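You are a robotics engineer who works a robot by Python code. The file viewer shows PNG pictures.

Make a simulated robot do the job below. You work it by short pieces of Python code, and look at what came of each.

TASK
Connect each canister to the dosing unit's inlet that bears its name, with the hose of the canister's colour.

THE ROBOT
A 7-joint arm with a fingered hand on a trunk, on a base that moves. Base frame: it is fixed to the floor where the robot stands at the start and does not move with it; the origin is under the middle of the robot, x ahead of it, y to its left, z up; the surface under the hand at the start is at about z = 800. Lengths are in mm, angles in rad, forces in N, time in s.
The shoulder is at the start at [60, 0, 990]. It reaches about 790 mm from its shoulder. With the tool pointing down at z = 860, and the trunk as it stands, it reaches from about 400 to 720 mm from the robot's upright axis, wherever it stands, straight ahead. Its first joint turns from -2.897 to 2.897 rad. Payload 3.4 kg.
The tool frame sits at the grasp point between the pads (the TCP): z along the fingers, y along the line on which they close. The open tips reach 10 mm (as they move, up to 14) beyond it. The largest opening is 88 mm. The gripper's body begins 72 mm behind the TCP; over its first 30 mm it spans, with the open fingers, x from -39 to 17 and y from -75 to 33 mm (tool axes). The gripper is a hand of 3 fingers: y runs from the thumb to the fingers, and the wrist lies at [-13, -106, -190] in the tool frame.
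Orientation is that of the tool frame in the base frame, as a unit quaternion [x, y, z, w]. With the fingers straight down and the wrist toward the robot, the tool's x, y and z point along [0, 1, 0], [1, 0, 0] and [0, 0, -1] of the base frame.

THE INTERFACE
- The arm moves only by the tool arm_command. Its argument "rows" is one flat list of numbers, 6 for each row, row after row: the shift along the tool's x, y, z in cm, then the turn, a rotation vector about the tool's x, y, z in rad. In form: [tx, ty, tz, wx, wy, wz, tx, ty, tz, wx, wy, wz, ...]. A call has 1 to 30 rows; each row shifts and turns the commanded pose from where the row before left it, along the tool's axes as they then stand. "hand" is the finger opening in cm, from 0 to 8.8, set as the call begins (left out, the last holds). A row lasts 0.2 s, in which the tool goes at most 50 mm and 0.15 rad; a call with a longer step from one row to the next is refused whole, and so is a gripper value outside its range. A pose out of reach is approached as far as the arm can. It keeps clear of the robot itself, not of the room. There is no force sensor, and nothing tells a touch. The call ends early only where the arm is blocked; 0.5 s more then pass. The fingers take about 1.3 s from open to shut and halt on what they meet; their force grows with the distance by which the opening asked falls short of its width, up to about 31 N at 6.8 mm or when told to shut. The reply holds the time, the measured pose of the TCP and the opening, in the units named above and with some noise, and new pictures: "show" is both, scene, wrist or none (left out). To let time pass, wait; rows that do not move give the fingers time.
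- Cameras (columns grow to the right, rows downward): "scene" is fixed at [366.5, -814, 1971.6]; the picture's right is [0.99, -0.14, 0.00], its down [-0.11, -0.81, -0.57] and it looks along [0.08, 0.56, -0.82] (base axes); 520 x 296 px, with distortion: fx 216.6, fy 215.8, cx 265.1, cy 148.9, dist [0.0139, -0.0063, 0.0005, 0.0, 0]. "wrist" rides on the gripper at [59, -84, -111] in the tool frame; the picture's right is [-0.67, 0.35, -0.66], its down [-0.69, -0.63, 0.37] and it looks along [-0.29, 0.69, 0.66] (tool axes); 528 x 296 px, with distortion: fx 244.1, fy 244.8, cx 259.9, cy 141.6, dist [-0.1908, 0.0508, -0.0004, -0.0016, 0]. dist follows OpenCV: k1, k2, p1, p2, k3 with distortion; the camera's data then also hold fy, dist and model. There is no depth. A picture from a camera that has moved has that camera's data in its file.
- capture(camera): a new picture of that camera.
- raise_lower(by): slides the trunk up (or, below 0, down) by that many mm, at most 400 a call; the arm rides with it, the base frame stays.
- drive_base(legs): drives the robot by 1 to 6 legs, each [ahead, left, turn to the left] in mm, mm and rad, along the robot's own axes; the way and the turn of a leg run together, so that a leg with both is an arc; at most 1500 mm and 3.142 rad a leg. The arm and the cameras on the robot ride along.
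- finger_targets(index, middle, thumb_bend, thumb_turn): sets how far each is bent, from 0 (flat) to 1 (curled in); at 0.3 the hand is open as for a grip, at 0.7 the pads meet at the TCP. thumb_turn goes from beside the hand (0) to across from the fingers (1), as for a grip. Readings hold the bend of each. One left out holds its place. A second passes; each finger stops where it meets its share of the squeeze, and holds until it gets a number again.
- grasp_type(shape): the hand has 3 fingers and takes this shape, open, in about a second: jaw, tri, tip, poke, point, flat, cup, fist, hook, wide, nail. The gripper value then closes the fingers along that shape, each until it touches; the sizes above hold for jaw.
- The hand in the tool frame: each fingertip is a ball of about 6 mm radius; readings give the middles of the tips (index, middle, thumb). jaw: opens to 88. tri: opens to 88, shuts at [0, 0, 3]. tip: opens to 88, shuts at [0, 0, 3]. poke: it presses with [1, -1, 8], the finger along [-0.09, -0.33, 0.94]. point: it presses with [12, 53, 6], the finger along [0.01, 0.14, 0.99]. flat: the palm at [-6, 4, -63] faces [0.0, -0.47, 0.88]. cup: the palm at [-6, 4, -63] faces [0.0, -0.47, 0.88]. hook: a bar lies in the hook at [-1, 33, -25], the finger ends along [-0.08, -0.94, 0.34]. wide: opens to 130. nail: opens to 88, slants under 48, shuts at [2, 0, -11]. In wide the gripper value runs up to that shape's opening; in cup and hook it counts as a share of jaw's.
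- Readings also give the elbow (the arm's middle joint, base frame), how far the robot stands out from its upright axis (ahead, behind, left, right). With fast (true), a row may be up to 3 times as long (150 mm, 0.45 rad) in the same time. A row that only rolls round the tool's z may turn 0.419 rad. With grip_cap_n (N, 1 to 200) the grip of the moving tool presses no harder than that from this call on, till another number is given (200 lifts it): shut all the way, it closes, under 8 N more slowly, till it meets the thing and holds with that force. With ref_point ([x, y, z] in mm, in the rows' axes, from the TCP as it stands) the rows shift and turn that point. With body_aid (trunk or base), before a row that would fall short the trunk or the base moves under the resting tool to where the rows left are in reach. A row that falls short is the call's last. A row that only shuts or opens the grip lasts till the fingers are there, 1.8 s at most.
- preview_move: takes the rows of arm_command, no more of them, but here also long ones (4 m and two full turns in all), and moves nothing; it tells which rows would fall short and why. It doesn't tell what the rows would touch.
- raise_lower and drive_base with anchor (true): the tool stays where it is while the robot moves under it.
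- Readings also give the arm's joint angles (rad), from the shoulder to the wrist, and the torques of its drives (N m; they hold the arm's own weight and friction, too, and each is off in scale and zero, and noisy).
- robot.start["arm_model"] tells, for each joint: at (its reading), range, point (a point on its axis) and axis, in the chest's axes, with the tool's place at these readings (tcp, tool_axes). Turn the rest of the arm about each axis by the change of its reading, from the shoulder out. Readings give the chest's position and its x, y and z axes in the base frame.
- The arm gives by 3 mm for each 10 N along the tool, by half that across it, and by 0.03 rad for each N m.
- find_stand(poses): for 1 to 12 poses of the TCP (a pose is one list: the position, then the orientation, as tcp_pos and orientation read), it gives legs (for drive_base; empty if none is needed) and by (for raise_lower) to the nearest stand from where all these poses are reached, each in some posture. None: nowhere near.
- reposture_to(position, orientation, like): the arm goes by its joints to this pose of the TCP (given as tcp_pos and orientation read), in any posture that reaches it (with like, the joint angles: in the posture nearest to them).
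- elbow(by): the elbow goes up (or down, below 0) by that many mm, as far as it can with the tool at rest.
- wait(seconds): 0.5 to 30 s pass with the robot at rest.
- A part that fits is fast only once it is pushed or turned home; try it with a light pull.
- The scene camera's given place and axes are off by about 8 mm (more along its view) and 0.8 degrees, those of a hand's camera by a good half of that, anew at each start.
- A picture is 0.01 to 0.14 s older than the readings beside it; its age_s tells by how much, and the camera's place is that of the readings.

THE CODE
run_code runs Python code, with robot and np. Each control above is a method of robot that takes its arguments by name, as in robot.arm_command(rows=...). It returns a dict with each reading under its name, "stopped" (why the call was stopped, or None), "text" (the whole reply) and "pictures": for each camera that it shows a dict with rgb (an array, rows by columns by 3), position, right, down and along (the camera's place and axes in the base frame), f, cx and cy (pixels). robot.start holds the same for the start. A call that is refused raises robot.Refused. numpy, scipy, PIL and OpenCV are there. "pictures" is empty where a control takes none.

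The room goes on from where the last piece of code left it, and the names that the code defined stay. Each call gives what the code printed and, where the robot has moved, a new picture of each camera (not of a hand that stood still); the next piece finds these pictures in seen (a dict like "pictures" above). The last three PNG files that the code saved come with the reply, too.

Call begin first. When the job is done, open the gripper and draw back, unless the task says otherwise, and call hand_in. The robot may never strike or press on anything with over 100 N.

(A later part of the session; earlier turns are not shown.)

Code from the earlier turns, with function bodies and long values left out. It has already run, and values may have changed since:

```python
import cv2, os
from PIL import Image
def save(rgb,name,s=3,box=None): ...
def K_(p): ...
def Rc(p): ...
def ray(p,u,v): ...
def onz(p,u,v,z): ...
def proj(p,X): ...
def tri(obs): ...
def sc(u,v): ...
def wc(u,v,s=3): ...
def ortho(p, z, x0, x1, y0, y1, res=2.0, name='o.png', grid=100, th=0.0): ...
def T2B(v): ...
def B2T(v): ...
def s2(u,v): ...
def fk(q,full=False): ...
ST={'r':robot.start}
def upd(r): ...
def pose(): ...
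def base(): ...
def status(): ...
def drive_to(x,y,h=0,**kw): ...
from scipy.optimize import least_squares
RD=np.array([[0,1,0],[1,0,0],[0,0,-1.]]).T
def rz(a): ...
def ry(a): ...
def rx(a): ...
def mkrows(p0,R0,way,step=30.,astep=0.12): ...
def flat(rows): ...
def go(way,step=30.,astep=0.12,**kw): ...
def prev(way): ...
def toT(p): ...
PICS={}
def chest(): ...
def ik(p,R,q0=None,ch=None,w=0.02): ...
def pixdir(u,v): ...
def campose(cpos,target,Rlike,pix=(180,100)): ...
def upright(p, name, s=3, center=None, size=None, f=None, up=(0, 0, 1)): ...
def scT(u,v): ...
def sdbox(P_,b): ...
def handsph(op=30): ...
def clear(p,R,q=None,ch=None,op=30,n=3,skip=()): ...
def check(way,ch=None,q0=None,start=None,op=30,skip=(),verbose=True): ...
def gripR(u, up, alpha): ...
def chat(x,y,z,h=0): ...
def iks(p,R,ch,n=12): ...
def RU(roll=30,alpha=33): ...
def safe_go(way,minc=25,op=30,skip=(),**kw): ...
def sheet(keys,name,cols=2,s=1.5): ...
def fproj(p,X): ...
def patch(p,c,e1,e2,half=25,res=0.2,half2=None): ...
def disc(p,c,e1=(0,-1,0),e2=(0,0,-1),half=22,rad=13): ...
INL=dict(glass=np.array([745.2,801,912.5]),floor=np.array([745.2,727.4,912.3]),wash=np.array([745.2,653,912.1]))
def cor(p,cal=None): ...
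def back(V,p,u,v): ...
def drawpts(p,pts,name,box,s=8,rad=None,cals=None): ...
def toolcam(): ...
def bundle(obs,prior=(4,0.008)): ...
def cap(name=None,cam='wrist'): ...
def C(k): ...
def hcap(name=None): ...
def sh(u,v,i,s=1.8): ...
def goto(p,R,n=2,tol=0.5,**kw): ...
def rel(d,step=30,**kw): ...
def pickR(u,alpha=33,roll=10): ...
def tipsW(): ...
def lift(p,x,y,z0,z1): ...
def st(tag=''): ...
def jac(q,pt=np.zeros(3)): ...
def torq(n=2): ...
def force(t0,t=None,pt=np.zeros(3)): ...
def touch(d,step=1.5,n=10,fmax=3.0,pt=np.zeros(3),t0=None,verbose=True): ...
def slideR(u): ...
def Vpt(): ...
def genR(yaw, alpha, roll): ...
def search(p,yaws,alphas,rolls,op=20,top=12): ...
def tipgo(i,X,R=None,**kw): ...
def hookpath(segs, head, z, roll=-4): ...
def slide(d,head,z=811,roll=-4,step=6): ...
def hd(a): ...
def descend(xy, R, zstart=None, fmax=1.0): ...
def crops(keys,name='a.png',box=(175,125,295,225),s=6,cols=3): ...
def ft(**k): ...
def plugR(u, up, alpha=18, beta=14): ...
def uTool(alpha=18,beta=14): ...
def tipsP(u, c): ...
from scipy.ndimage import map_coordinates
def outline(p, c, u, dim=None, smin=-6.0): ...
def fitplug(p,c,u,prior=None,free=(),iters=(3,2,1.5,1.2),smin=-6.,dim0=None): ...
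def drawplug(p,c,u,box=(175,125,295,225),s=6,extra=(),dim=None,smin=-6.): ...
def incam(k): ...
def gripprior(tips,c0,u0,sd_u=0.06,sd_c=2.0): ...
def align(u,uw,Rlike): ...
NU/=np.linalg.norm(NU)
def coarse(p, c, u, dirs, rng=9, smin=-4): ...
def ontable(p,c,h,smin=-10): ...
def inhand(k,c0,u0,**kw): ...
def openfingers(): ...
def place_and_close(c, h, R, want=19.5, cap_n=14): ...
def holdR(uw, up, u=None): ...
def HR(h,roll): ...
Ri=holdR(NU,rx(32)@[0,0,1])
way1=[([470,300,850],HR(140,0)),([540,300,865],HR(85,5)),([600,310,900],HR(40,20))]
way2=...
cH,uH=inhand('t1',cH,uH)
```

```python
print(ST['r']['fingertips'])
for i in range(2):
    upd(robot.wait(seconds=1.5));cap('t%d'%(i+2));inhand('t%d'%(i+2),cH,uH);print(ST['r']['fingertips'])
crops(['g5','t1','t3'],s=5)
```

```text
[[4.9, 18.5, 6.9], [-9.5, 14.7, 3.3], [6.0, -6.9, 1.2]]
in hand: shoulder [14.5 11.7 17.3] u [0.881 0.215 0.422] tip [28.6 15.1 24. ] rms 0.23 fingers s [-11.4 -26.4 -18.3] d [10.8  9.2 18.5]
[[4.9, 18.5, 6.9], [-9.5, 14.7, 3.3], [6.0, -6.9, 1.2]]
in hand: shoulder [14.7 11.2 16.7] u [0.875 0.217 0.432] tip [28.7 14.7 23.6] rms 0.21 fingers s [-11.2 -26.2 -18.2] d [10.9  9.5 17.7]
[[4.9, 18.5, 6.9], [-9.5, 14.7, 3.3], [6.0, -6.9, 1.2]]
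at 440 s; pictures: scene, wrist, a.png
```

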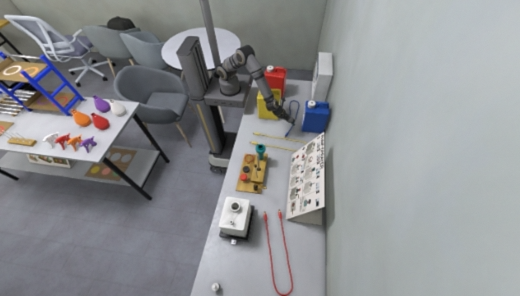

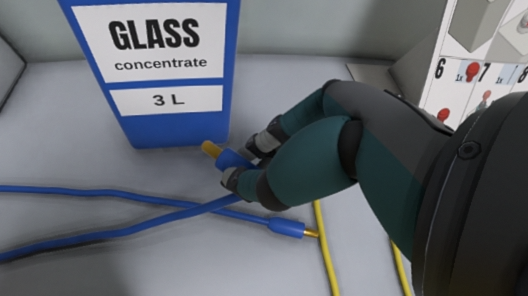

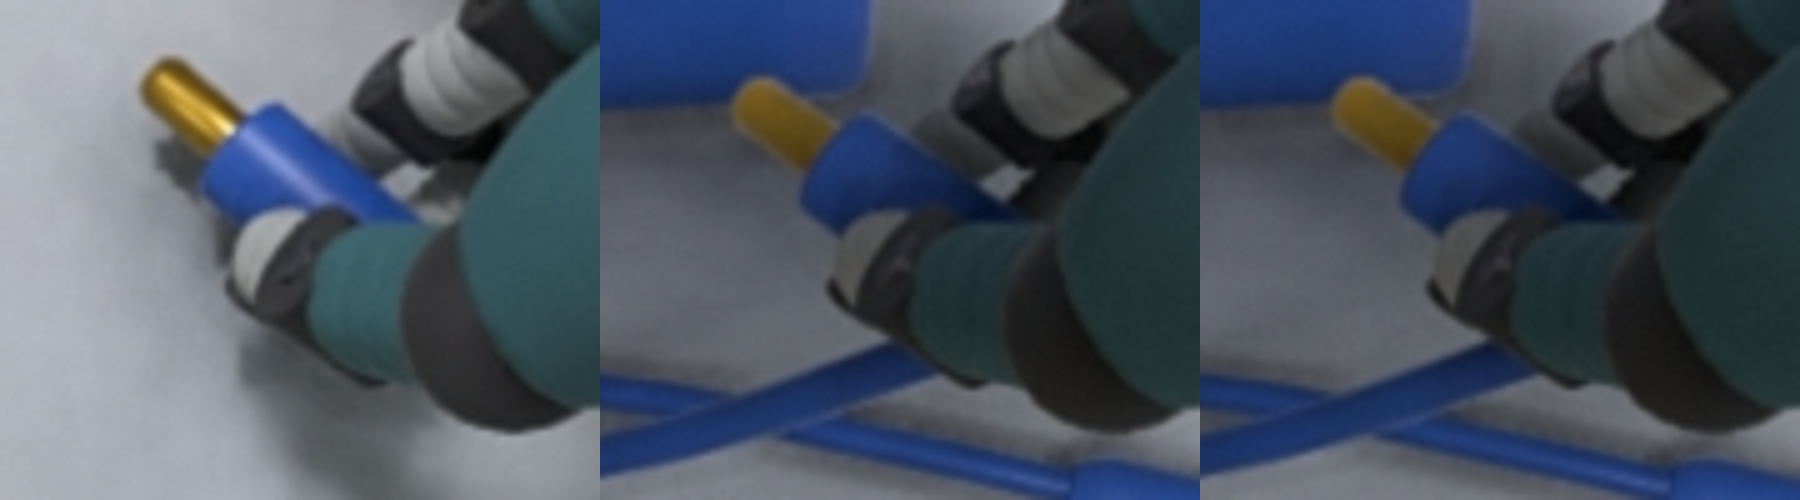

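```python
def gripprior(tips,c0,u0,sd_u=0.1,sd_c=4.0):
    tips=np.array(tips)
    def pr(c,u):
        D=tips-c;D=D-np.outer(D@u,u);d=np.linalg.norm(D,axis=1)
        return np.r_[((d[0]+d[1])/2-d[2])/2/0.25,(d[0]-d[1])/0.7,(u-u0)/sd_u,(c-c0)/sd_c]
    return pr
def inhand(k,c0,u0,**kw):
    pk=PICS[k] if isinstance(k,str) else k;p=incam(pk)
    v=c0-p['position'];e=np.cross(v,u0);e/=np.linalg.norm(e);c0=coarse(p,c0,u0,[u0,e],5)
    r_=fitplug(p,c0,u0,prior=gripprior(pk['tips'],c0,u0,**kw),smin=-4,free=('rp','rs'));c,u=r_[:2]
    D=pk['tips']-c;s=D@u;d=np.linalg.norm(D-np.outer(s,u),axis=1)
    print('in hand: shoulder',c.round(1),'u',u.round(3),'tip',(c+16*u).round(1),'rms',round(r_[3],2),'fingers s',s.round(1),'d',d.round(1),'r',round(r_[2]['rp'],2),round(r_[2]['rs'],2));return c,u
inhand('g5',np.array([16.1,9.9,12.4]),np.array([.848,.287,.445]))
cH,uH=inhand('t3',np.array([15,8,13.]),uH)
Ri=holdR(NU,rx(32)@[0,0,1])
way2=[([625,330,1010],HR(25,25)),([635,480,1020],HR(10,28)),([665,620,1010],Ri),([680,760,985],Ri),(INL['glass']-NU*45-Ri@cH,Ri)]
go(way2,step=18,astep=0.1);status()
p=hcap('t4');cH,uH=inhand('t4',cH,uH)
Image.fromarray(drawplug(p,p['tcp'][0]+p['tcp'][1]@cH,p['tcp'][1]@uH,smin=-4,box=(130,90,290,220),extra=[INL['glass']])).save('a.png')
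```

```text
in hand: shoulder [16.3  9.4 11.8] u [0.845 0.288 0.451] tip [29.8 14.  19. ] rms 0.21 fingers s [ -9.2 -24.1 -18. ] d [12.3 13.6 13. ] r 3.82 7.7
in hand: shoulder [15.5  8.5 13.1] u [0.85  0.244 0.468] tip [29.1 12.4 20.5] rms 0.24 fingers s [ -9.5 -24.3 -17.4] d [12.7 13.  12.9] r 3.71 7.46
t 449.2 tcpT [678.6 794.8 911.2] x [ 0.851 -0.011  0.526] y [ 0.236 -0.886 -0.4  ] z [ 0.47   0.464 -0.751] w 9.6 
 q [-1.14, 1.103, -0.852, 1.3, 0.401, 0.641, 2.117] base [ 90.921 510.102  -0.005] chestz 1110.3 elbow [ 275.  720. 1207.]
in hand: shoulder [15.   7.9 13.5] u [0.805 0.214 0.554] tip [27.9 11.3 22.4] rms 0.15 fingers s [ -9.3 -23.9 -17.2] d [11.4 13.3 12.5] r 3.57 7.58
at 450 s; pictures: scene, wrist, a.png
```

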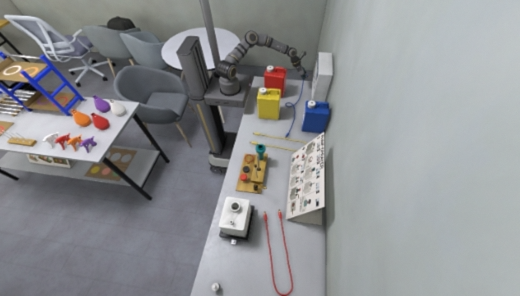

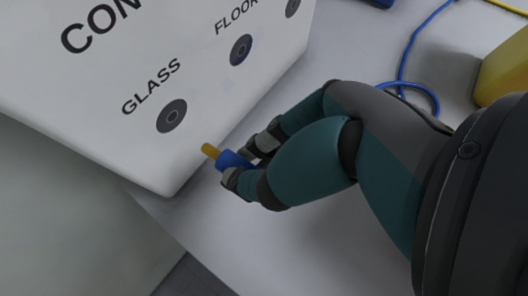

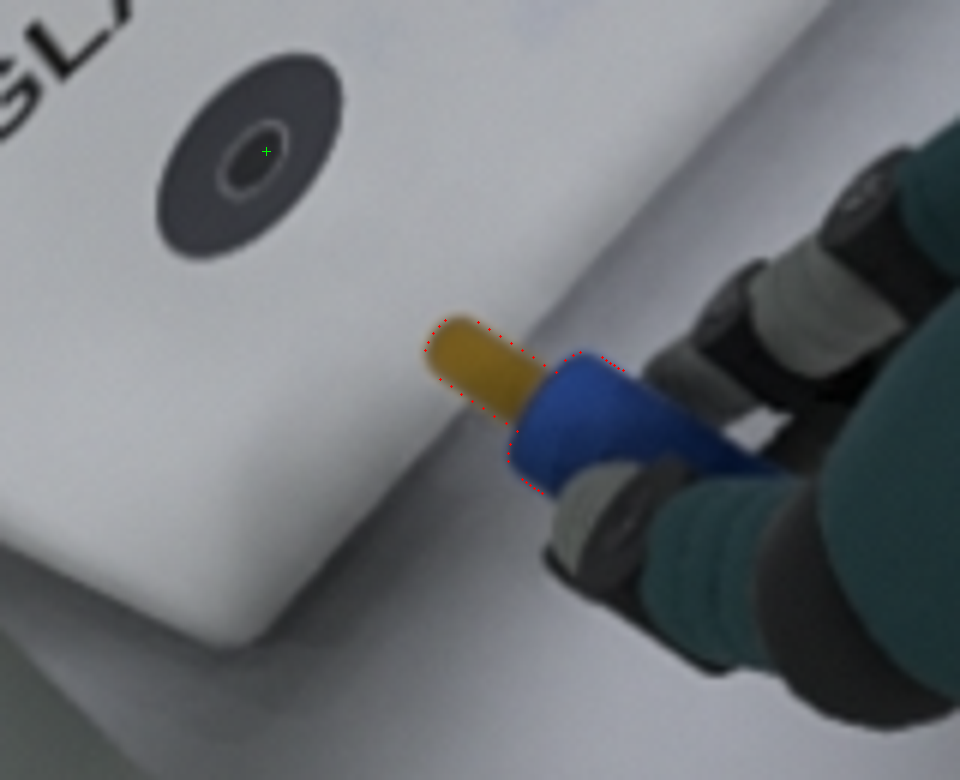

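```python
EY=np.cross([0,0,1.],NU);EZ=np.array([0,0,1.])
def fitcircles(p,circ,d0=np.zeros(3),sd=3.0,iters=(5,2.5,1.5),dark_inside=True,minc=25):
    # circ: list of (centre,e1,e2,radius); returns the shift of all of them that fits the picture
    g=p['rgb'].astype(float);lum=g.mean(2);ch=g.max(2)-g.min(2);d=np.array(d0,float);an=np.linspace(0,2*np.pi,48,endpoint=False)
    X=np.vstack([c+r*(np.outer(np.cos(an),e1)+np.outer(np.sin(an),e2)) for c,e1,e2,r in circ]);N=np.vstack([np.outer(np.cos(an),e1)+np.outer(np.sin(an),e2) for c,e1,e2,r in circ]);T=np.vstack([np.outer(-np.sin(an),e1)+np.outer(np.cos(an),e2) for c,e1,e2,r in circ])
    bias=0
    for rg in iters:
        uv=fproj(p,X+d);t=fproj(p,X+d+.2*T)-uv;n=np.c_[-t[:,1],t[:,0]];n/=np.linalg.norm(n,axis=1)[:,None];n*=np.sign(((fproj(p,X+d+.2*N)-uv)*n).sum(1))[:,None]
        ds=np.arange(-rg-.75,rg+.76,.125);pts=uv[:,None]+n[:,None]*ds[None,:,None]
        pr=map_coordinates(lum,[pts[...,1],pts[...,0]],order=3,mode='nearest');pc=map_coordinates(ch,[pts[...,1],pts[...,0]],order=1,mode='nearest')
        gr=(pr[:,12:]-pr[:,:-12])*(1 if dark_inside else -1);dd=ds[6:-6];k=gr.argmax(1);i=np.arange(len(k))
        ok=(gr[i,k]>minc)&(k>0)&(k<len(dd)-1)&(pc[i,k+12]<25)&(uv[:,0]>4)&(uv[:,0]<523)&(uv[:,1]>4)&(uv[:,1]<291)&(pc[i,k]<45)
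        tg=uv+n*dd[k][:,None]
        f=lambda x:np.r_[(((fproj(p,X[ok]+x[:3])-tg[ok])*n[ok]).sum(1)+x[3])/.25,x[:3]/sd,x[3]/.5]
        s=least_squares(f,np.r_[d,bias],loss='cauchy');d=s.x[:3];bias=s.x[3]
    return d,ok.reshape(len(circ),-1).sum(1),float(np.median(abs(s.fun[:-4]))*.25),bias,tg[ok]
DISCS=[(INL[n],EY,EZ,13.3) for n in('glass','floor','wash')]
def measure(name,inlet,draw=True):
    global cH,uH
    p=cap(name);cH,uH=inhand(name,cH,uH);d,cnt,rms,bias,tg=fitcircles(p,DISCS)
    p0,R0=p['tcp'];tip=p0+R0@(cH+16.1*uH);uw=R0@uH;H=INL[inlet]+d;e=tip-H
    print('face shift',d.round(1),cnt,round(rms,2),round(bias,2),'| tip-hole: in %.1f left %.1f up %.1f'%(e@NU,e@EY,e@EZ),'tilt left %.1f up %.1f'%(np.degrees(uw@EY),np.degrees(uw[2])))
    if draw:
        box=(140,90,290,215);im=drawplug(p,p0+R0@cH,uw,smin=-4,box=box,extra=[H,tip-NU*(e@NU)],s=7)
        for q in tg: cv2.circle(im,tuple(((q+.5-box[:2])*7).round().astype(int)),1,(0,255,255),-1)
        Image.fromarray(im).save('a.png')
    return p,H,e,uw
def aim(H,gap,R=None,**kw):
    # bring the pin's tip 'gap' in front of H, the plug along NU
    p0,R0=PICS[LAST]['tcp'];R1=align(uH,NU,R0) if R is None else R
    rows=mkrows(p0,R0,[(H-NU*gap-R1@(cH+16.1*uH),R1)],kw.pop('step',8),0.06)
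    return upd(robot.arm_command(rows=flat(rows),**kw))
LAST='u1';p,H,e,uw=measure(LAST,'glass')
aim(H,10);upd(robot.wait(seconds=0.5));LAST='u2';p,H,e,uw=measure(LAST,'glass');print(clear(*pose(),ST['r']['joint angles'],op=14))
```

```text
in hand: shoulder [15.   7.8 13.4] u [0.806 0.208 0.553] tip [27.9 11.2 22.3] rms 0.14 fingers s [ -9.3 -24.  -17.1] d [11.4 13.3 12.5] r 3.59 7.57
face shift [-0.1  1.8  1. ] [48 48 23] 0.17 0.55 | tip-hole: in -30.9 left 1.8 up -4.6 tilt left 4.3 up -4.3
in hand: shoulder [15.   7.8 13.5] u [0.804 0.208 0.558] tip [27.8 11.2 22.4] rms 0.07 fingers s [ -9.3 -23.9 -17.1] d [11.4 13.3 12.5] r 3.74 7.61
face shift [ 0.1  1.9 -0.1] [48 48 37] 0.18 0.45 | tip-hole: in -11.5 left -0.9 up -0.2 tilt left 0.3 up -0.2
[(40, 'unit', 'fi'), (44, 'redtop', 'fore'), (45, 'red', 'w2')]
at 451 s; pictures: scene, wrist, a.png
```

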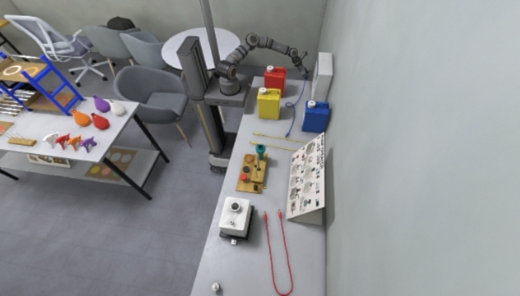

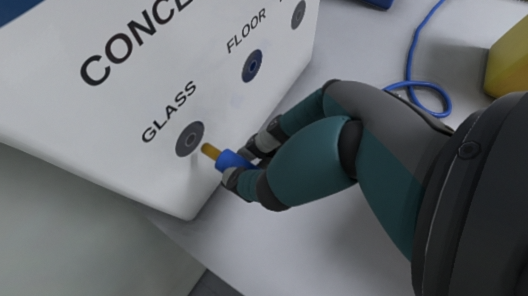

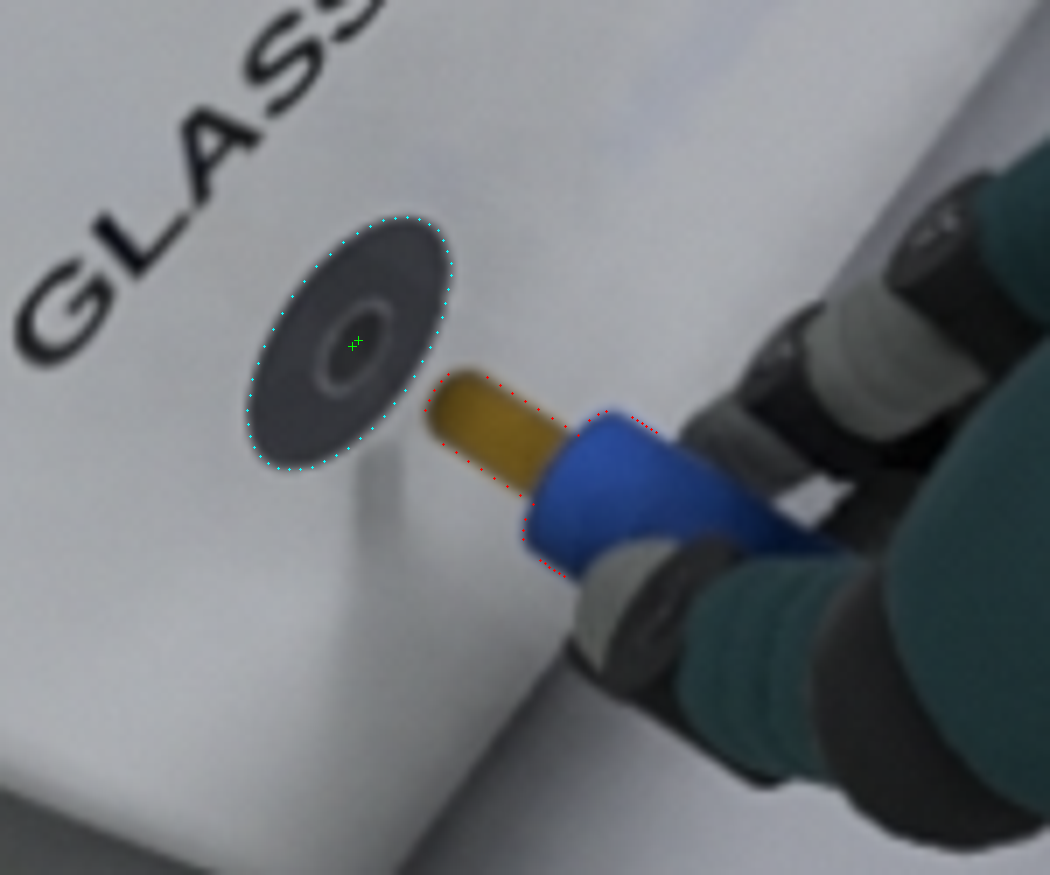

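```python
aim(H,2.5,R=PICS[LAST]['tcp'][1],step=4);t0=torq(2);LAST='u3';p,H,e,uw=measure(LAST,'glass')
def ptip(): return cH+16.1*uH
def fu(F): return np.array([F@NU,F@EY,F@EZ]).round(1)
if np.hypot(e@EY,e@EZ)>0.6:
    aim(H,2.0,R=PICS[LAST]['tcp'][1]);t0=torq(2);LAST='u4';p,H,e,uw=measure(LAST,'glass')
for i in range(3):
    rel(NU*2);F=force(t0,torq(1),pt=ptip());print('F',fu(F));LAST='u5';p,H,e,uw=measure(LAST,'glass')
    if -F@NU>2: break
```

```text
in hand: shoulder [16.2  6.4 11.8] u [0.877 0.131 0.462] tip [30.2  8.5 19.2] rms 0.15 fingers s [-10.2 -25.4 -15.6] d [12.1 12.5 12.3] r 3.63 7.47
face shift [-0.2 -0.3  0.3] [43 48 43] 0.16 0.41 | tip-hole: in -2.7 left 2.2 up 5.7 tilt left 1.6 up 7.9
in hand: shoulder [17.9  4.4  9.5] u [0.947 0.015 0.322] tip [33.1  4.7 14.7] rms 0.31 fingers s [-12.4 -27.8 -14.1] d [12.9 11.1 11.8] r 3.47 7.31
face shift [0.3 0.9 1.4] [43 48 35] 0.2 0.45 | tip-hole: in -2.2 left 1.6 up 6.2 tilt left 3.9 up 18.5
F [-1.4  0.   0.2]
in hand: shoulder [17.6  4.4  9.4] u [0.948 0.011 0.317] tip [32.8  4.5 14.5] rms 0.31 fingers s [-12.1 -27.6 -13.8] d [13.  11.  11.9] r 3.51 7.34
face shift [0.  0.3 0.6] [43 48 35] 0.17 0.42 | tip-hole: in -1.8 left 1.6 up 5.6 tilt left 3.9 up 18.9
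F [-4.3  0.1 -0.7]
in hand: shoulder [16.1  4.3  9.6] u [0.938 0.014 0.348] tip [31.1  4.5 15.1] rms 0.24 fingers s [-11.6 -26.  -12.2] d [12.8 11.2 11.9] r 3.55 7.37
face shift [0.5 1.5 1.6] [41 48 37] 0.13 0.37 | tip-hole: in -1.7 left 1.7 up 5.1 tilt left 4.6 up 17.1
at 457 s; pictures: scene, wrist, a.png
```

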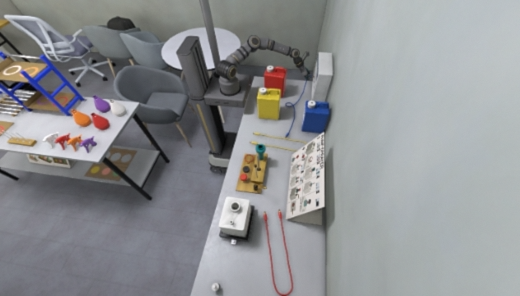

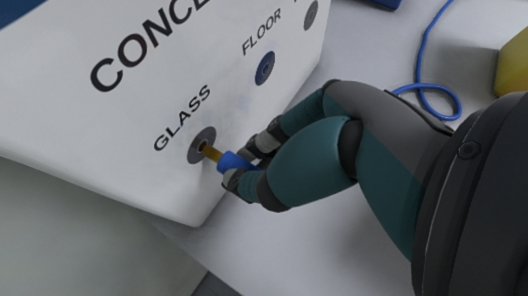

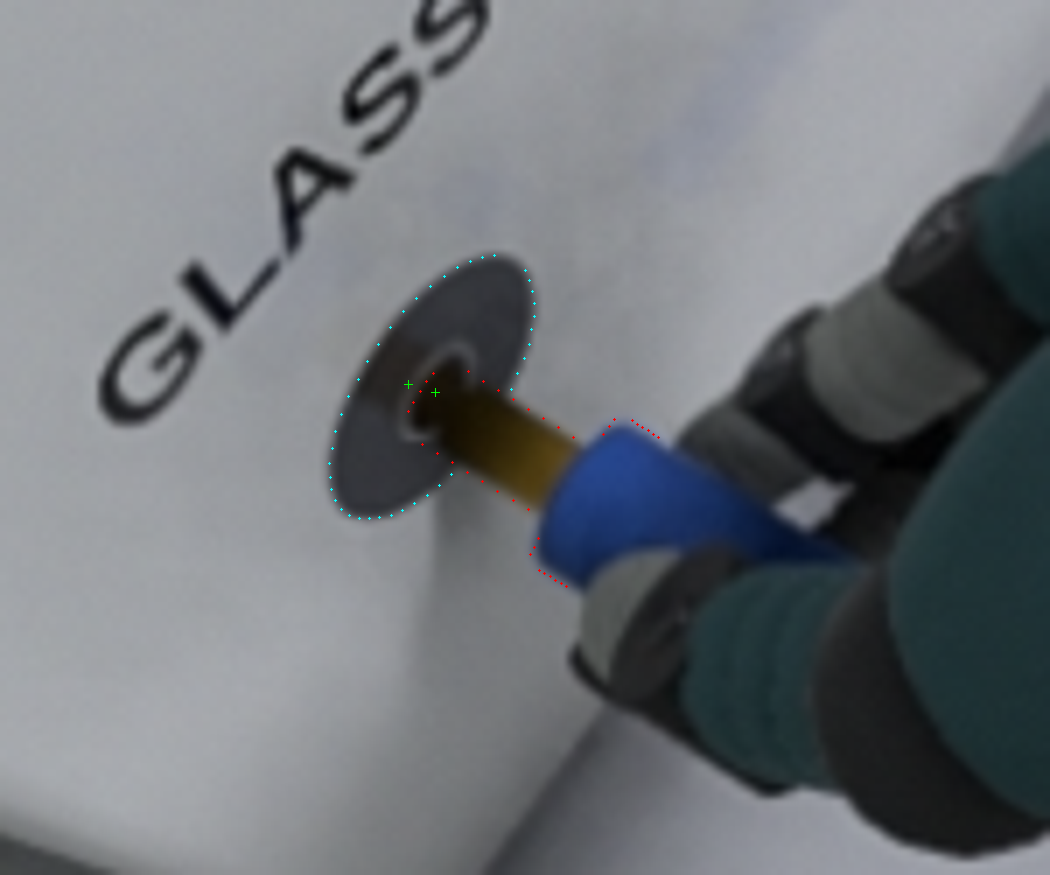

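```python
rel(-NU*17+EZ*4,step=5);upd(robot.wait(seconds=0.5))
cH,uH=np.array([15,7.8,13.5]),np.array([.804,.208,.558]);uH/=np.linalg.norm(uH)
LAST='u6';p,H,e,uw=measure(LAST,'glass')
def look(name,inlet,draw=True):
    p=cap(name);d,cnt,rms,bias,tg=fitcircles(p,DISCS)
    p0,R0=p['tcp'];tip=p0+R0@ptip();uw=R0@uH;H=INL[inlet]+d;e=tip-H
    print('face shift',d.round(1),cnt,round(rms,2),'| tip-hole: in %.1f left %.1f up %.1f'%(e@NU,e@EY,e@EZ),'tilt left %.1f up %.1f'%(np.degrees(uw@EY),np.degrees(uw[2])),'w',ST['r']['width'])
    if draw:
        box=(160,110,270,200);im=drawplug(p,p0+R0@cH,uw,smin=-4,box=box,extra=[H,tip-NU*(e@NU)],s=9)
        Image.fromarray(im).save('a.png')
    return p,H,e,uw
```

```text
in hand: shoulder [14.4  7.6 13.9] u [0.791 0.206 0.576] tip [27.  10.9 23.1] rms 0.13 fingers s [-10.  -23.5 -16.4] d [11.6 13.4 12.6] r 3.76 7.65
face shift [-0.1  1.7  0.1] [48 48 33] 0.14 0.48 | tip-hole: in -14.5 left -0.5 up -2.2 tilt left 0.8 up -1.3
at 459 s; pictures: scene, wrist, a.png
```

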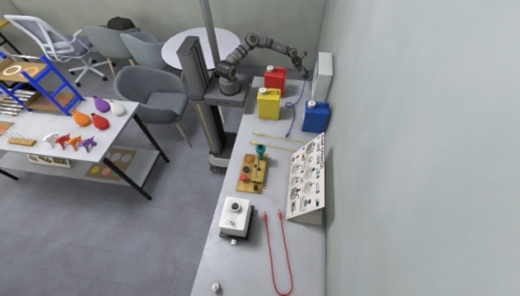

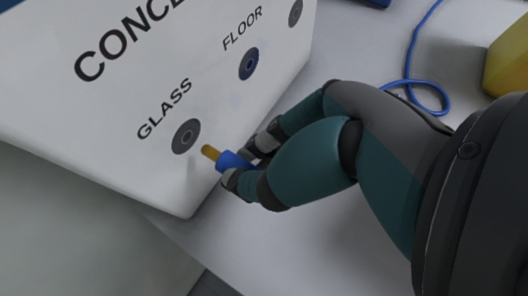

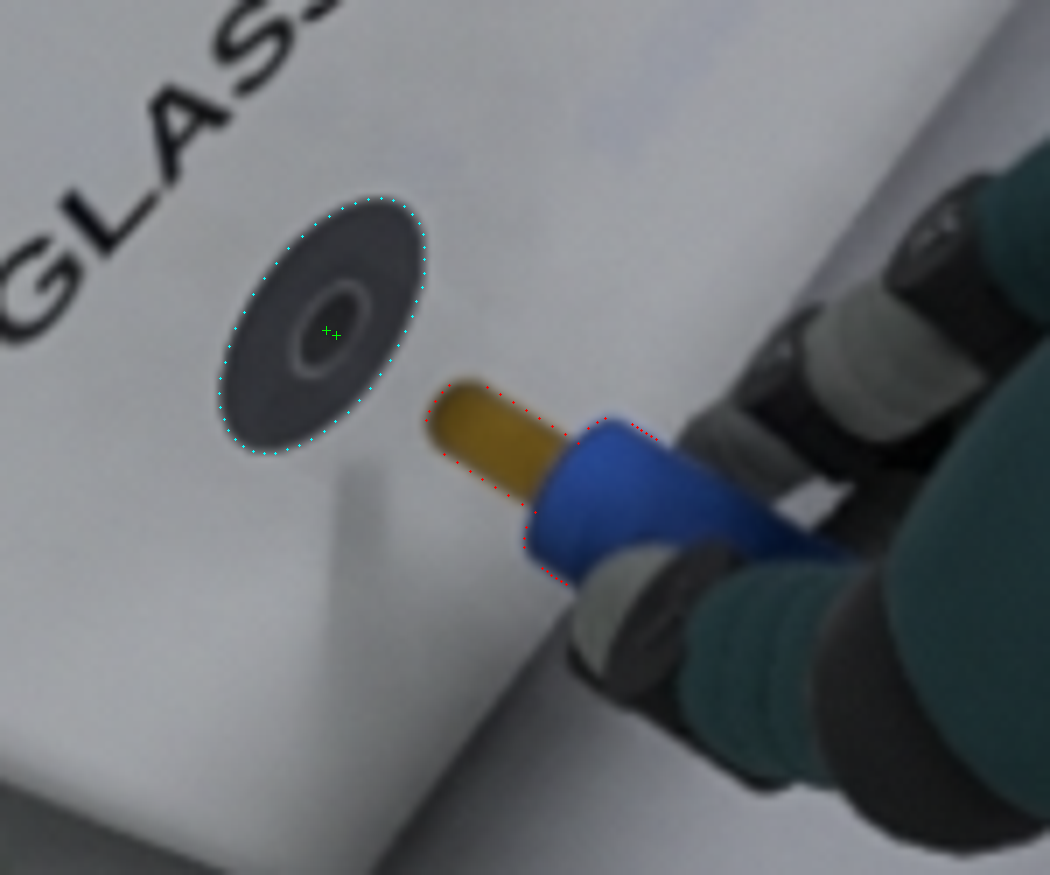

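```python
for k in('u3','u4','u5'):
    q=C(k);d=fitcircles(q,DISCS)[0];p0,R0=q['tcp'];e=p0+R0@np.array([27.8,11.2,22.4])-INL['glass']-d;print(k,fu(e))
aim(H,2.5,step=4);t0=torq(2);LAST='u7';p,H,e,uw=look(LAST,'glass')
for j in range(2):
  if np.hypot(e@EY,e@EZ)>0.6:
    aim(H,2.0,R=PICS[LAST]['tcp'][1]);t0=torq(2);LAST='u7';p,H,e,uw=look(LAST,'glass')
for i in range(3):
    rel(NU*2);F=force(t0,torq(1),pt=ptip());print('F',fu(F));LAST='u8';p,H,e,uw=look(LAST,'glass')
    if -F@NU>2: break
```

```text
u3 [-2.4  1.3  1. ]
u4 [-0.9 -0.6 -5. ]
u5 [ 1.  -1.  -4.6]
face shift [1.2 0.7 0.7] [43 48 48] 0.19 | tip-hole: in -2.6 left 0.1 up 0.9 tilt left 0.1 up 0.1 w 9.5
face shift [0.3 0.1 0.1] [44 48 45] 0.2 | tip-hole: in -2.1 left -0.4 up -0.2 tilt left -0.1 up 0.1 w 9.5
F [ 0.2 -0.1 -0.2]
face shift [ 0.1  0.1 -0.7] [37 48 45] 0.16 | tip-hole: in -0.8 left 0.6 up 0.1 tilt left 0.1 up 0.1 w 9.5
F [0.1 0.  0.1]
face shift [ 1.1 -1.  -0.9] [43 48 48] 0.2 | tip-hole: in 1.6 left 0.4 up 0.2 tilt left 0.1 up 0.2 w 9.5
F [-0.6 -0.  -0. ]
face shift [1.1 0.1 1. ] [43 48 48] 0.16 | tip-hole: in 3.4 left 0.3 up -1.0 tilt left -0.0 up 0.1 w 9.5
at 466 s; pictures: scene, wrist, a.png
```

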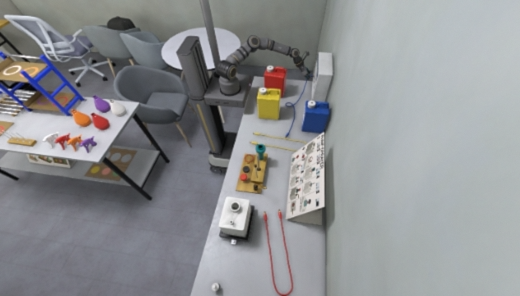

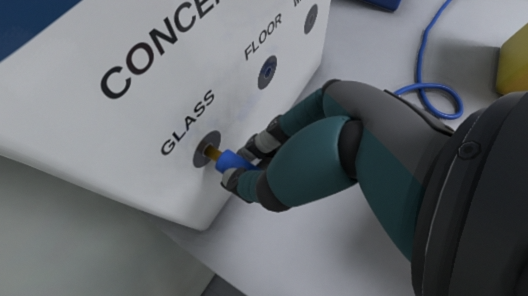

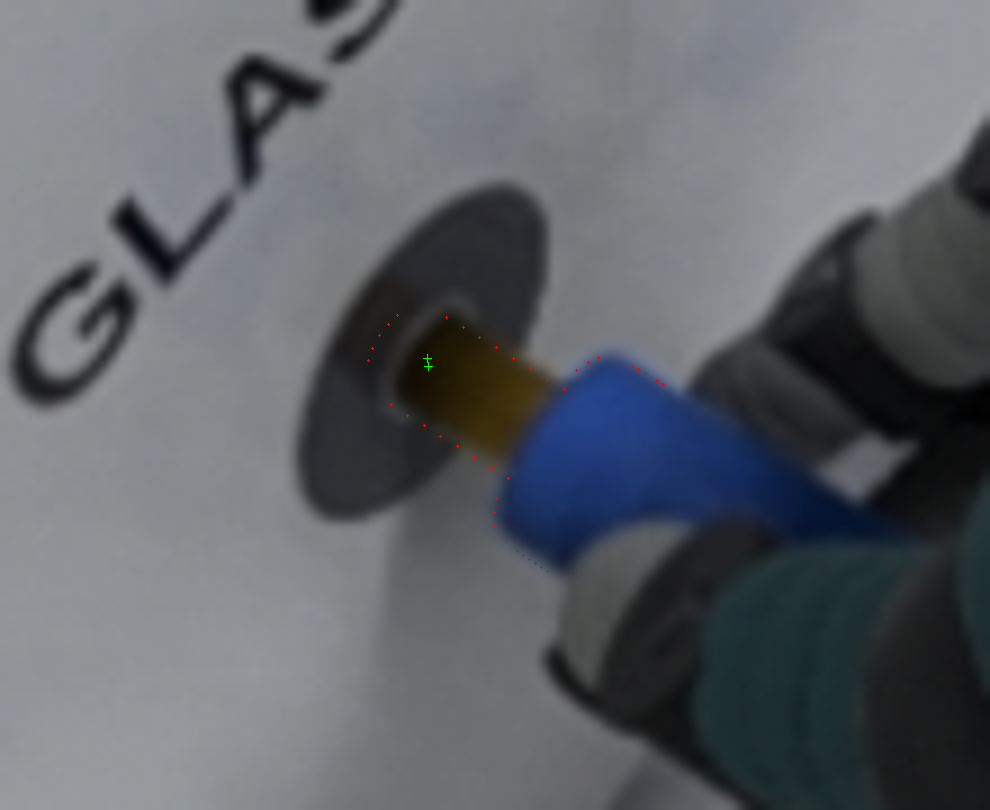

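```python
for i in range(9):
    rel(NU*2);F=force(t0,torq(1),pt=ptip());print('F',fu(F),end=' ');LAST='u9';p,H,e,uw=look(LAST,'glass')
    if -F@NU>9 or e@NU>17: break
```

```text
F [-2.5  0.1 -0.6] face shift [ 0.   1.5 -0.1] [43 48 48] 0.2 | tip-hole: in 5.0 left -0.3 up -0.1 tilt left 0.0 up 0.1 w 9.1
F [-3.7  0.2 -1. ] face shift [-0.2  1.3  0.5] [41 48 48] 0.15 | tip-hole: in 6.6 left -1.2 up 0.2 tilt left 0.0 up -0.1 w 9.1
F [-3.3 -0.  -0.2] face shift [ 0.1 -0.3 -0.5] [40 48 48] 0.2 | tip-hole: in 9.0 left -0.6 up -0.3 tilt left 0.0 up -0.0 w 9.1
F [-4.1 -0.3  0.4] face shift [0.8 0.2 0.8] [37 48 48] 0.14 | tip-hole: in 10.4 left -0.5 up -0.5 tilt left -0.0 up 0.1 w 9.1
F [-5.3 -0.4  0.5] face shift [ 0.   1.4 -1.6] [39 48 48] 0.17 | tip-hole: in 11.8 left -0.5 up -0.1 tilt left -0.0 up -0.0 w 9.5
F [-5.3 -0.4  0.1] face shift [-0.2  1.   1.1] [39 48 48] 0.15 | tip-hole: in 13.3 left -0.4 up -0.2 tilt left -0.1 up 0.0 w 9.5
F [-5.3 -0.8 -0. ] face shift [0.6 1.5 0. ] [39 48 48] 0.15 | tip-hole: in 14.9 left -0.1 up -0.2 tilt left -0.2 up 0.0 w 9.6
F [-4.2 -0.4 -1. ] face shift [-0.1  0.7 -0.6] [33 48 48] 0.13 | tip-hole: in 17.9 left -0.4 up 0.8 tilt left -0.0 up 0.0 w 9.5
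at 474 s; pictures: scene, wrist, a.png
```

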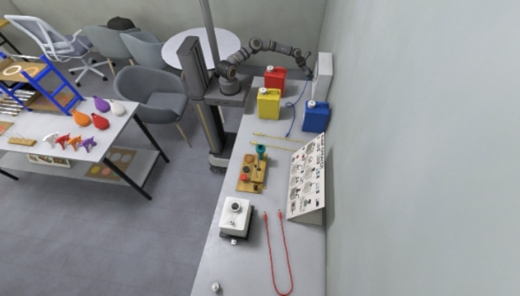

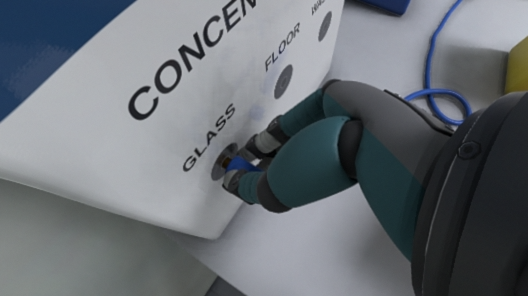

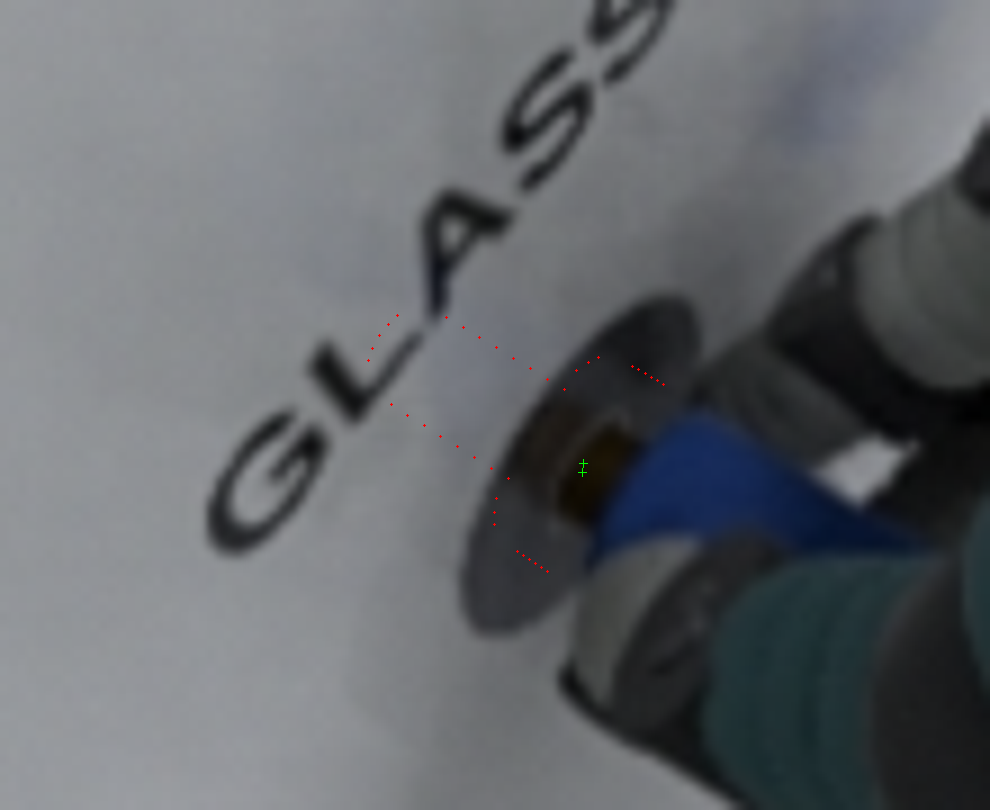

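```python
rel(-NU*1.5);print(fu(force(t0,torq(1),pt=ptip())))
upd(robot.arm_command(rows=[0]*6,grip_cap_n=200))
ft(index=0.48,middle=0.53,thumb_bend=0.57,thumb_turn=0.97)
rel(-NU*10,step=4)
def depth(name,inlet,box=(150,105,280,205),g0=None,show='a.png'):
    p=hcap(name);d,cnt,rms,bias,tg=fitcircles(p,DISCS);H=INL[inlet]+d
    return gapfit(p,H,NU,box,show)
def gapfit(p,H,u,box=None,show='a.png',smin=-8):
    img=cv2.GaussianBlur(p['rgb'].astype(np.float32),(0,0),0.5);sc_=[]
    gs=np.arange(-2,16,0.2)
    for g in gs:
        X,T=outline(p,H-u*g,u,None,smin);X,T=X[-6:],T[-6:];uv=fproj(p,X);t=fproj(p,X+T*.5)-uv;n=np.c_[-t[:,1],t[:,0]];n/=np.linalg.norm(n,axis=1)[:,None]
        f=lambda q:np.stack([map_coordinates(img[...,k],[q[:,1],q[:,0]],order=1) for k in range(3)],1)
        a,b=f(uv+n*.8),f(uv-n*.8);cs=lambda z:z.max(1)-z.min(1)
        sc_.append(np.abs(cs(a)-cs(b)).mean())
    g=gs[int(np.argmax(sc_))];print('gap shoulder to face %.1f'%g,'score',round(float(max(sc_)),1))
    if box is None: uv=fproj(p,H)[0].astype(int);box=(uv[0]-55,uv[1]-45,uv[0]+75,uv[1]+55)
    if show: Image.fromarray(drawplug(p,H-u*g,u,smin=smin,box=box,extra=[H],s=8)).save(show)
    return p,H,g
p,H,g=depth('u10','glass')
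def tipsA(c,u):
    D=tipsW()-c;s=D@u;P_=D-np.outer(s,u);n=P_[:2].mean(0)-P_[2];n/=np.linalg.norm(n);w=np.cross(u,n);w*=np.sign(w@pose()[1][:,2])
    return np.c_[s,P_@n,P_@w].round(1),n,w
print(tipsA(H-NU*g,NU))
```

```text
[-2.8 -0.5  0.1]
{'index': 0.48, 'middle': 0.53, 'thumb_bend': 0.57, 'thumb_turn': 0.97} -> [0.49, 0.53, 0.57, 0.98] [[5.2, 26.2, 6.2], [-10.1, 25.7, 3.1], [4.9, -18.8, 2.3]] 30.7
gap shoulder to face 5.8 score 32.8
(array([[ -9.6,  25.8,  -4.1],
       [-21.6,  24. ,   3.4],
       [-22.2, -24.6,  -0.4]]), array([-0.011, -0.88 , -0.474]), array([ 0.006,  0.474, -0.88 ]))
at 479 s; pictures: scene, wrist, a.png
```

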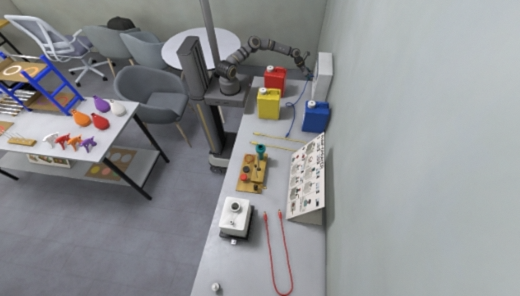

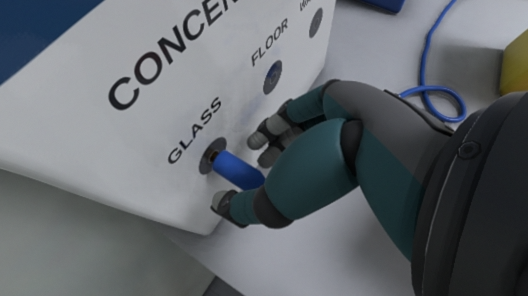

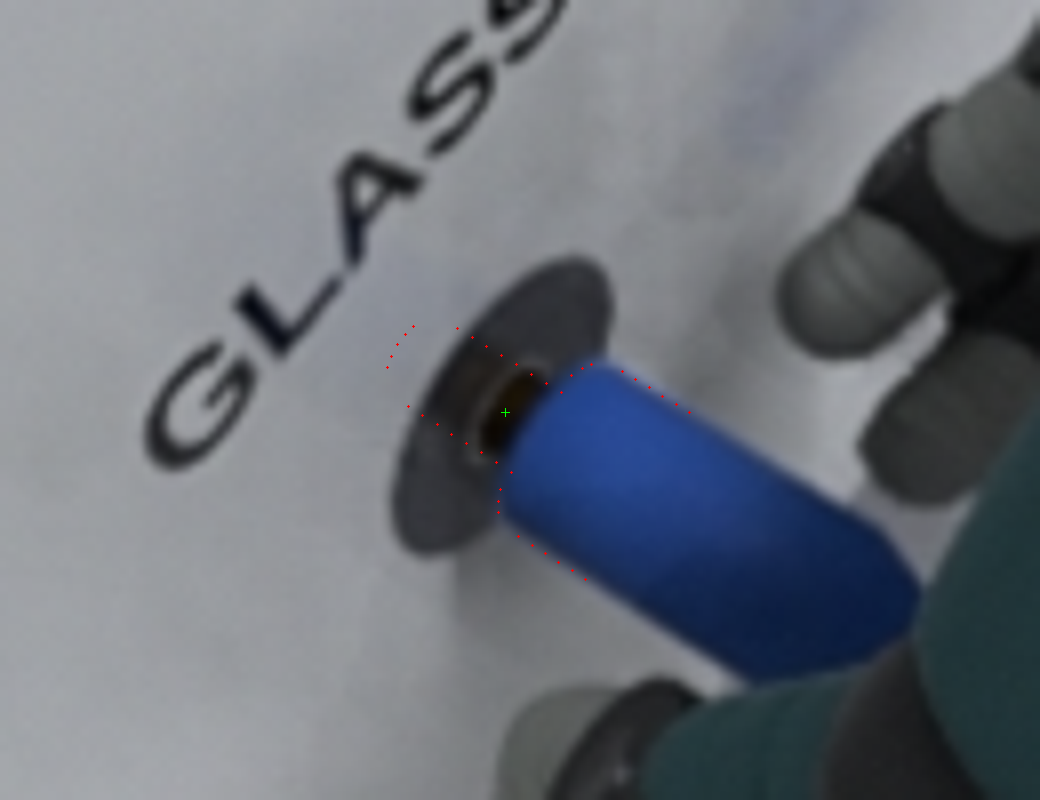

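```python
def seat(H,u,up,g,inlet=None,meas=None,fmax=18,back=21,alpha=32,beta=4):
    global t0
    R1=plugR(u,up,alpha,beta);p1=H-u*(g+back)-R1@np.array([0,0,2.0])
    p0,R0=PICS[LAST]['tcp'];upd(robot.arm_command(rows=flat(mkrows(p0,R0,[(p1,R1)],5,0.05)),hand=3.0))
    print(tipsA(H-u*g,u)[0]);t0=torq(2)
    upd(robot.arm_command(rows=[0]*18,hand=0,grip_cap_n=200));print(tipsA(H-u*g,u)[0],ST['r']['width'],force(t0,torq(1)).round(1))
    for i in range(10):
        rel(u*1.5);F=force(t0,torq(1));print('F along %.1f'%(F@u),F.round(1),'w',ST['r']['width'],'tcp along %.1f'%((pose()[0]-H)@u),end=' ')
        p,H2,g2=meas()
        if -F@u>fmax: break
def mglass(n='glass'):
    p=cap('s');d=fitcircles(p,DISCS)[0];return gapfit(p,INL[n]+d,NU,smin=-3)
LAST='u10';seat(H,NU,rx(32)@[0,0,1],g,meas=mglass,fmax=15)
```

```text
[[-14.6  20.2  -3.1]
 [-26.7  21.9   5.1]
 [-21.6 -21.1   1. ]]
[[-16.2  11.   -2.4]
 [-31.2   6.4   7.8]
 [-20.9  -9.9   2.7]] 5.5 [-2.7 -1.5 -0.7]
F along -4.2 [-4.3 -1.1 -0.9] w 2.4 tcp along -28.7 gap shoulder to face 5.6 score 29.5
F along -5.6 [-5.6 -0.9 -1.6] w 2.0 tcp along -29.0 gap shoulder to face 5.4 score 24.8
F along -7.6 [-7.6 -0.9 -1.3] w 2.0 tcp along -25.7 gap shoulder to face 5.2 score 25.5
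F along -9.5 [-9.6 -0.5 -2.5] w 2.0 tcp along -26.6 gap shoulder to face 4.6 score 25.0
F along -11.4 [-11.4  -0.3  -3.7] w 2.0 tcp along -25.5 gap shoulder to face 4.2 score 25.7
F along -9.3 [-9.3  0.3 -3.2] w 2.0 tcp along -22.5 gap shoulder to face 1.0 score 15.0
F along -9.7 [-9.7 -0.6 -2.5] w 2.0 tcp along -22.2 gap shoulder to face 0.2 score 15.0
F along -11.1 [-11.1  -1.   -3.8] w 2.0 tcp along -22.1 gap shoulder to face 0.2 score 14.4
F along -14.7 [-14.7   0.4  -3.4] w 1.9 tcp along -20.6 gap shoulder to face 0.4 score 14.0
F along -17.9 [-17.9   0.5  -4.8] w 1.9 tcp along -21.6 gap shoulder to face 0.6 score 16.4
at 495 s; pictures: scene, wrist, a.png
```

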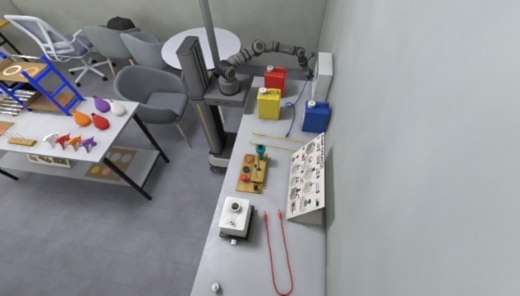

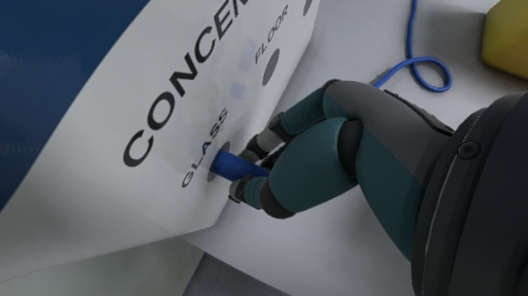

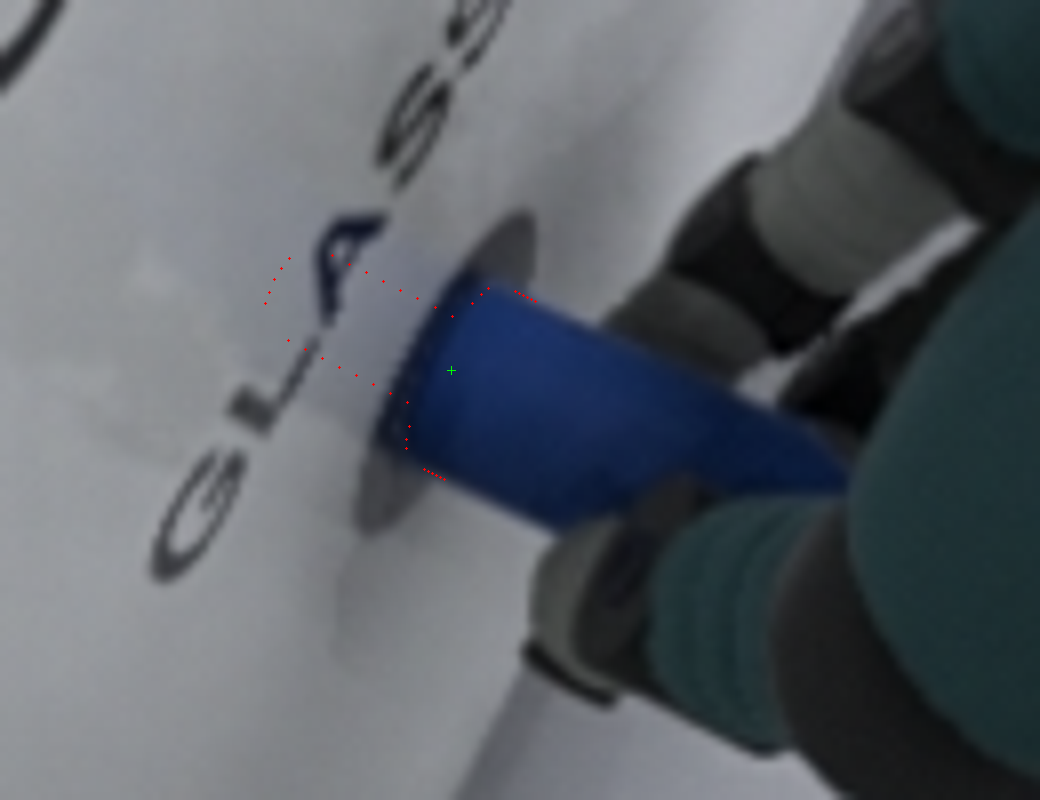

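```python
def pulltest(u,meas,f=3.0):
    rel(-u*4,step=2)
    for i in range(8):
        rel(-u*1.5);F=force(t0,torq(1));print('F along %.1f'%(F@u),'w',ST['r']['width'],end=' ');meas()
        if F@u>f: break
    rel(u*1.5)
pulltest(NU,mglass)
upd(robot.arm_command(rows=[0]*12,hand=3.2))
rel(-pose()[1][:,2]*30,step=8);rel([-10,0,25])
p,H,g=depth('u11','glass',box=None)
```

```text
F along -8.0 w 1.9 gap shoulder to face 0.2 score 15.2
F along -5.7 w 1.6 gap shoulder to face 0.4 score 15.7
F along -3.0 w 1.6 gap shoulder to face 0.4 score 14.5
F along -1.2 w 1.5 gap shoulder to face 0.2 score 16.8
F along 2.4 w 1.5 gap shoulder to face 0.2 score 14.6
F along 3.4 w 1.6 gap shoulder to face 0.2 score 16.1
gap shoulder to face 0.6 score 19.4
at 506 s; pictures: scene, wrist, a.png
```

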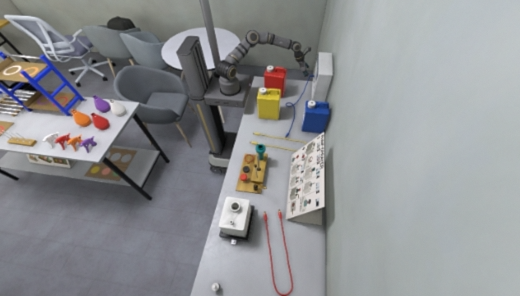

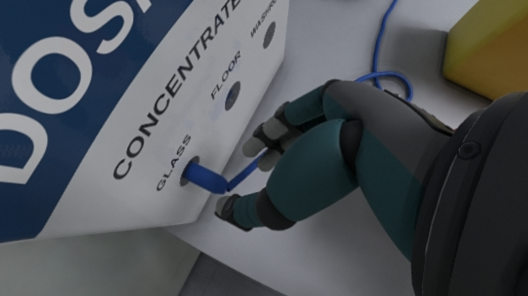

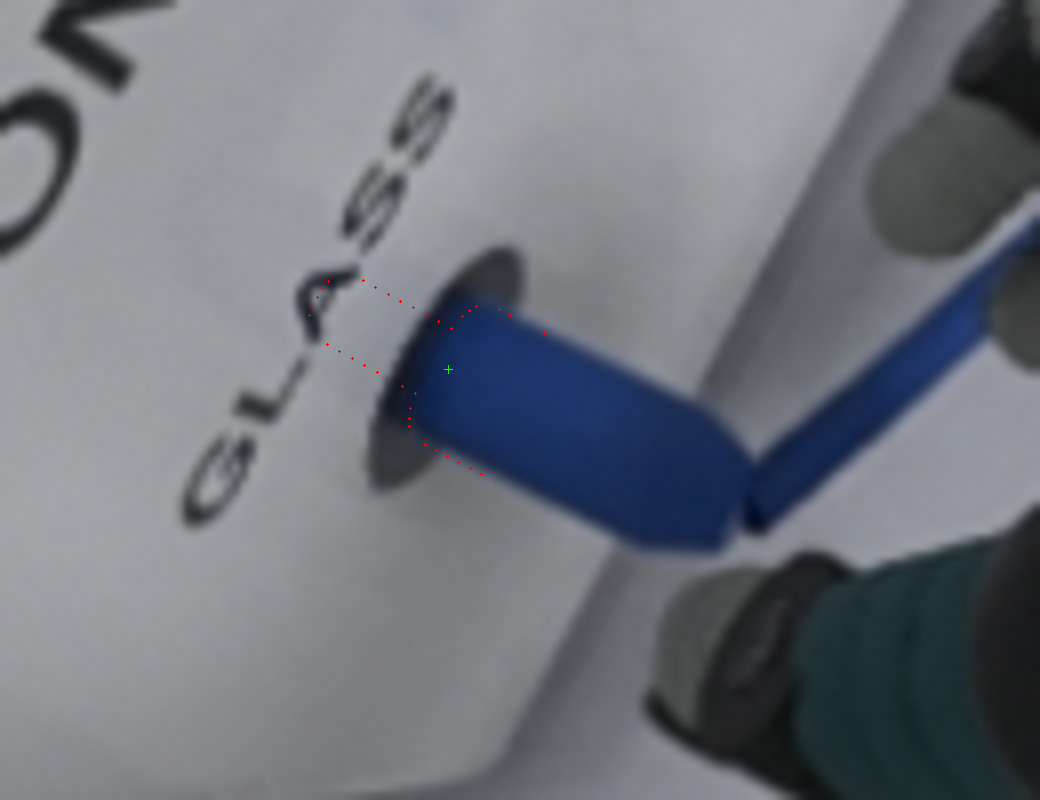

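```python
p0,R0=pose()
safe_go([([660,780,1060],None),([600,600,1170],rz(-30)@RD),([560,420,1150],ry(15)@RD)]);status()
p=hcap('o1');save(p['rgb'],'a.png');ortho(p,805,400,800,150,850,0.7,'b.png',50);
```

```text
t 512.0 tcpT [ 561.2  421.1 1151.3] x [-0.004  1.    -0.001] y [ 0.965  0.003 -0.263] z [-0.263 -0.002 -0.965] w 32.9 
 q [-0.719, 0.201, -1.124, 1.592, 0.351, 1.121, -0.471] base [ 90.825 510.074  -0.005] chestz 1108.4 elbow [ 220.  528. 1360.]
at 512 s; pictures: scene, wrist, a.png, b.png
```

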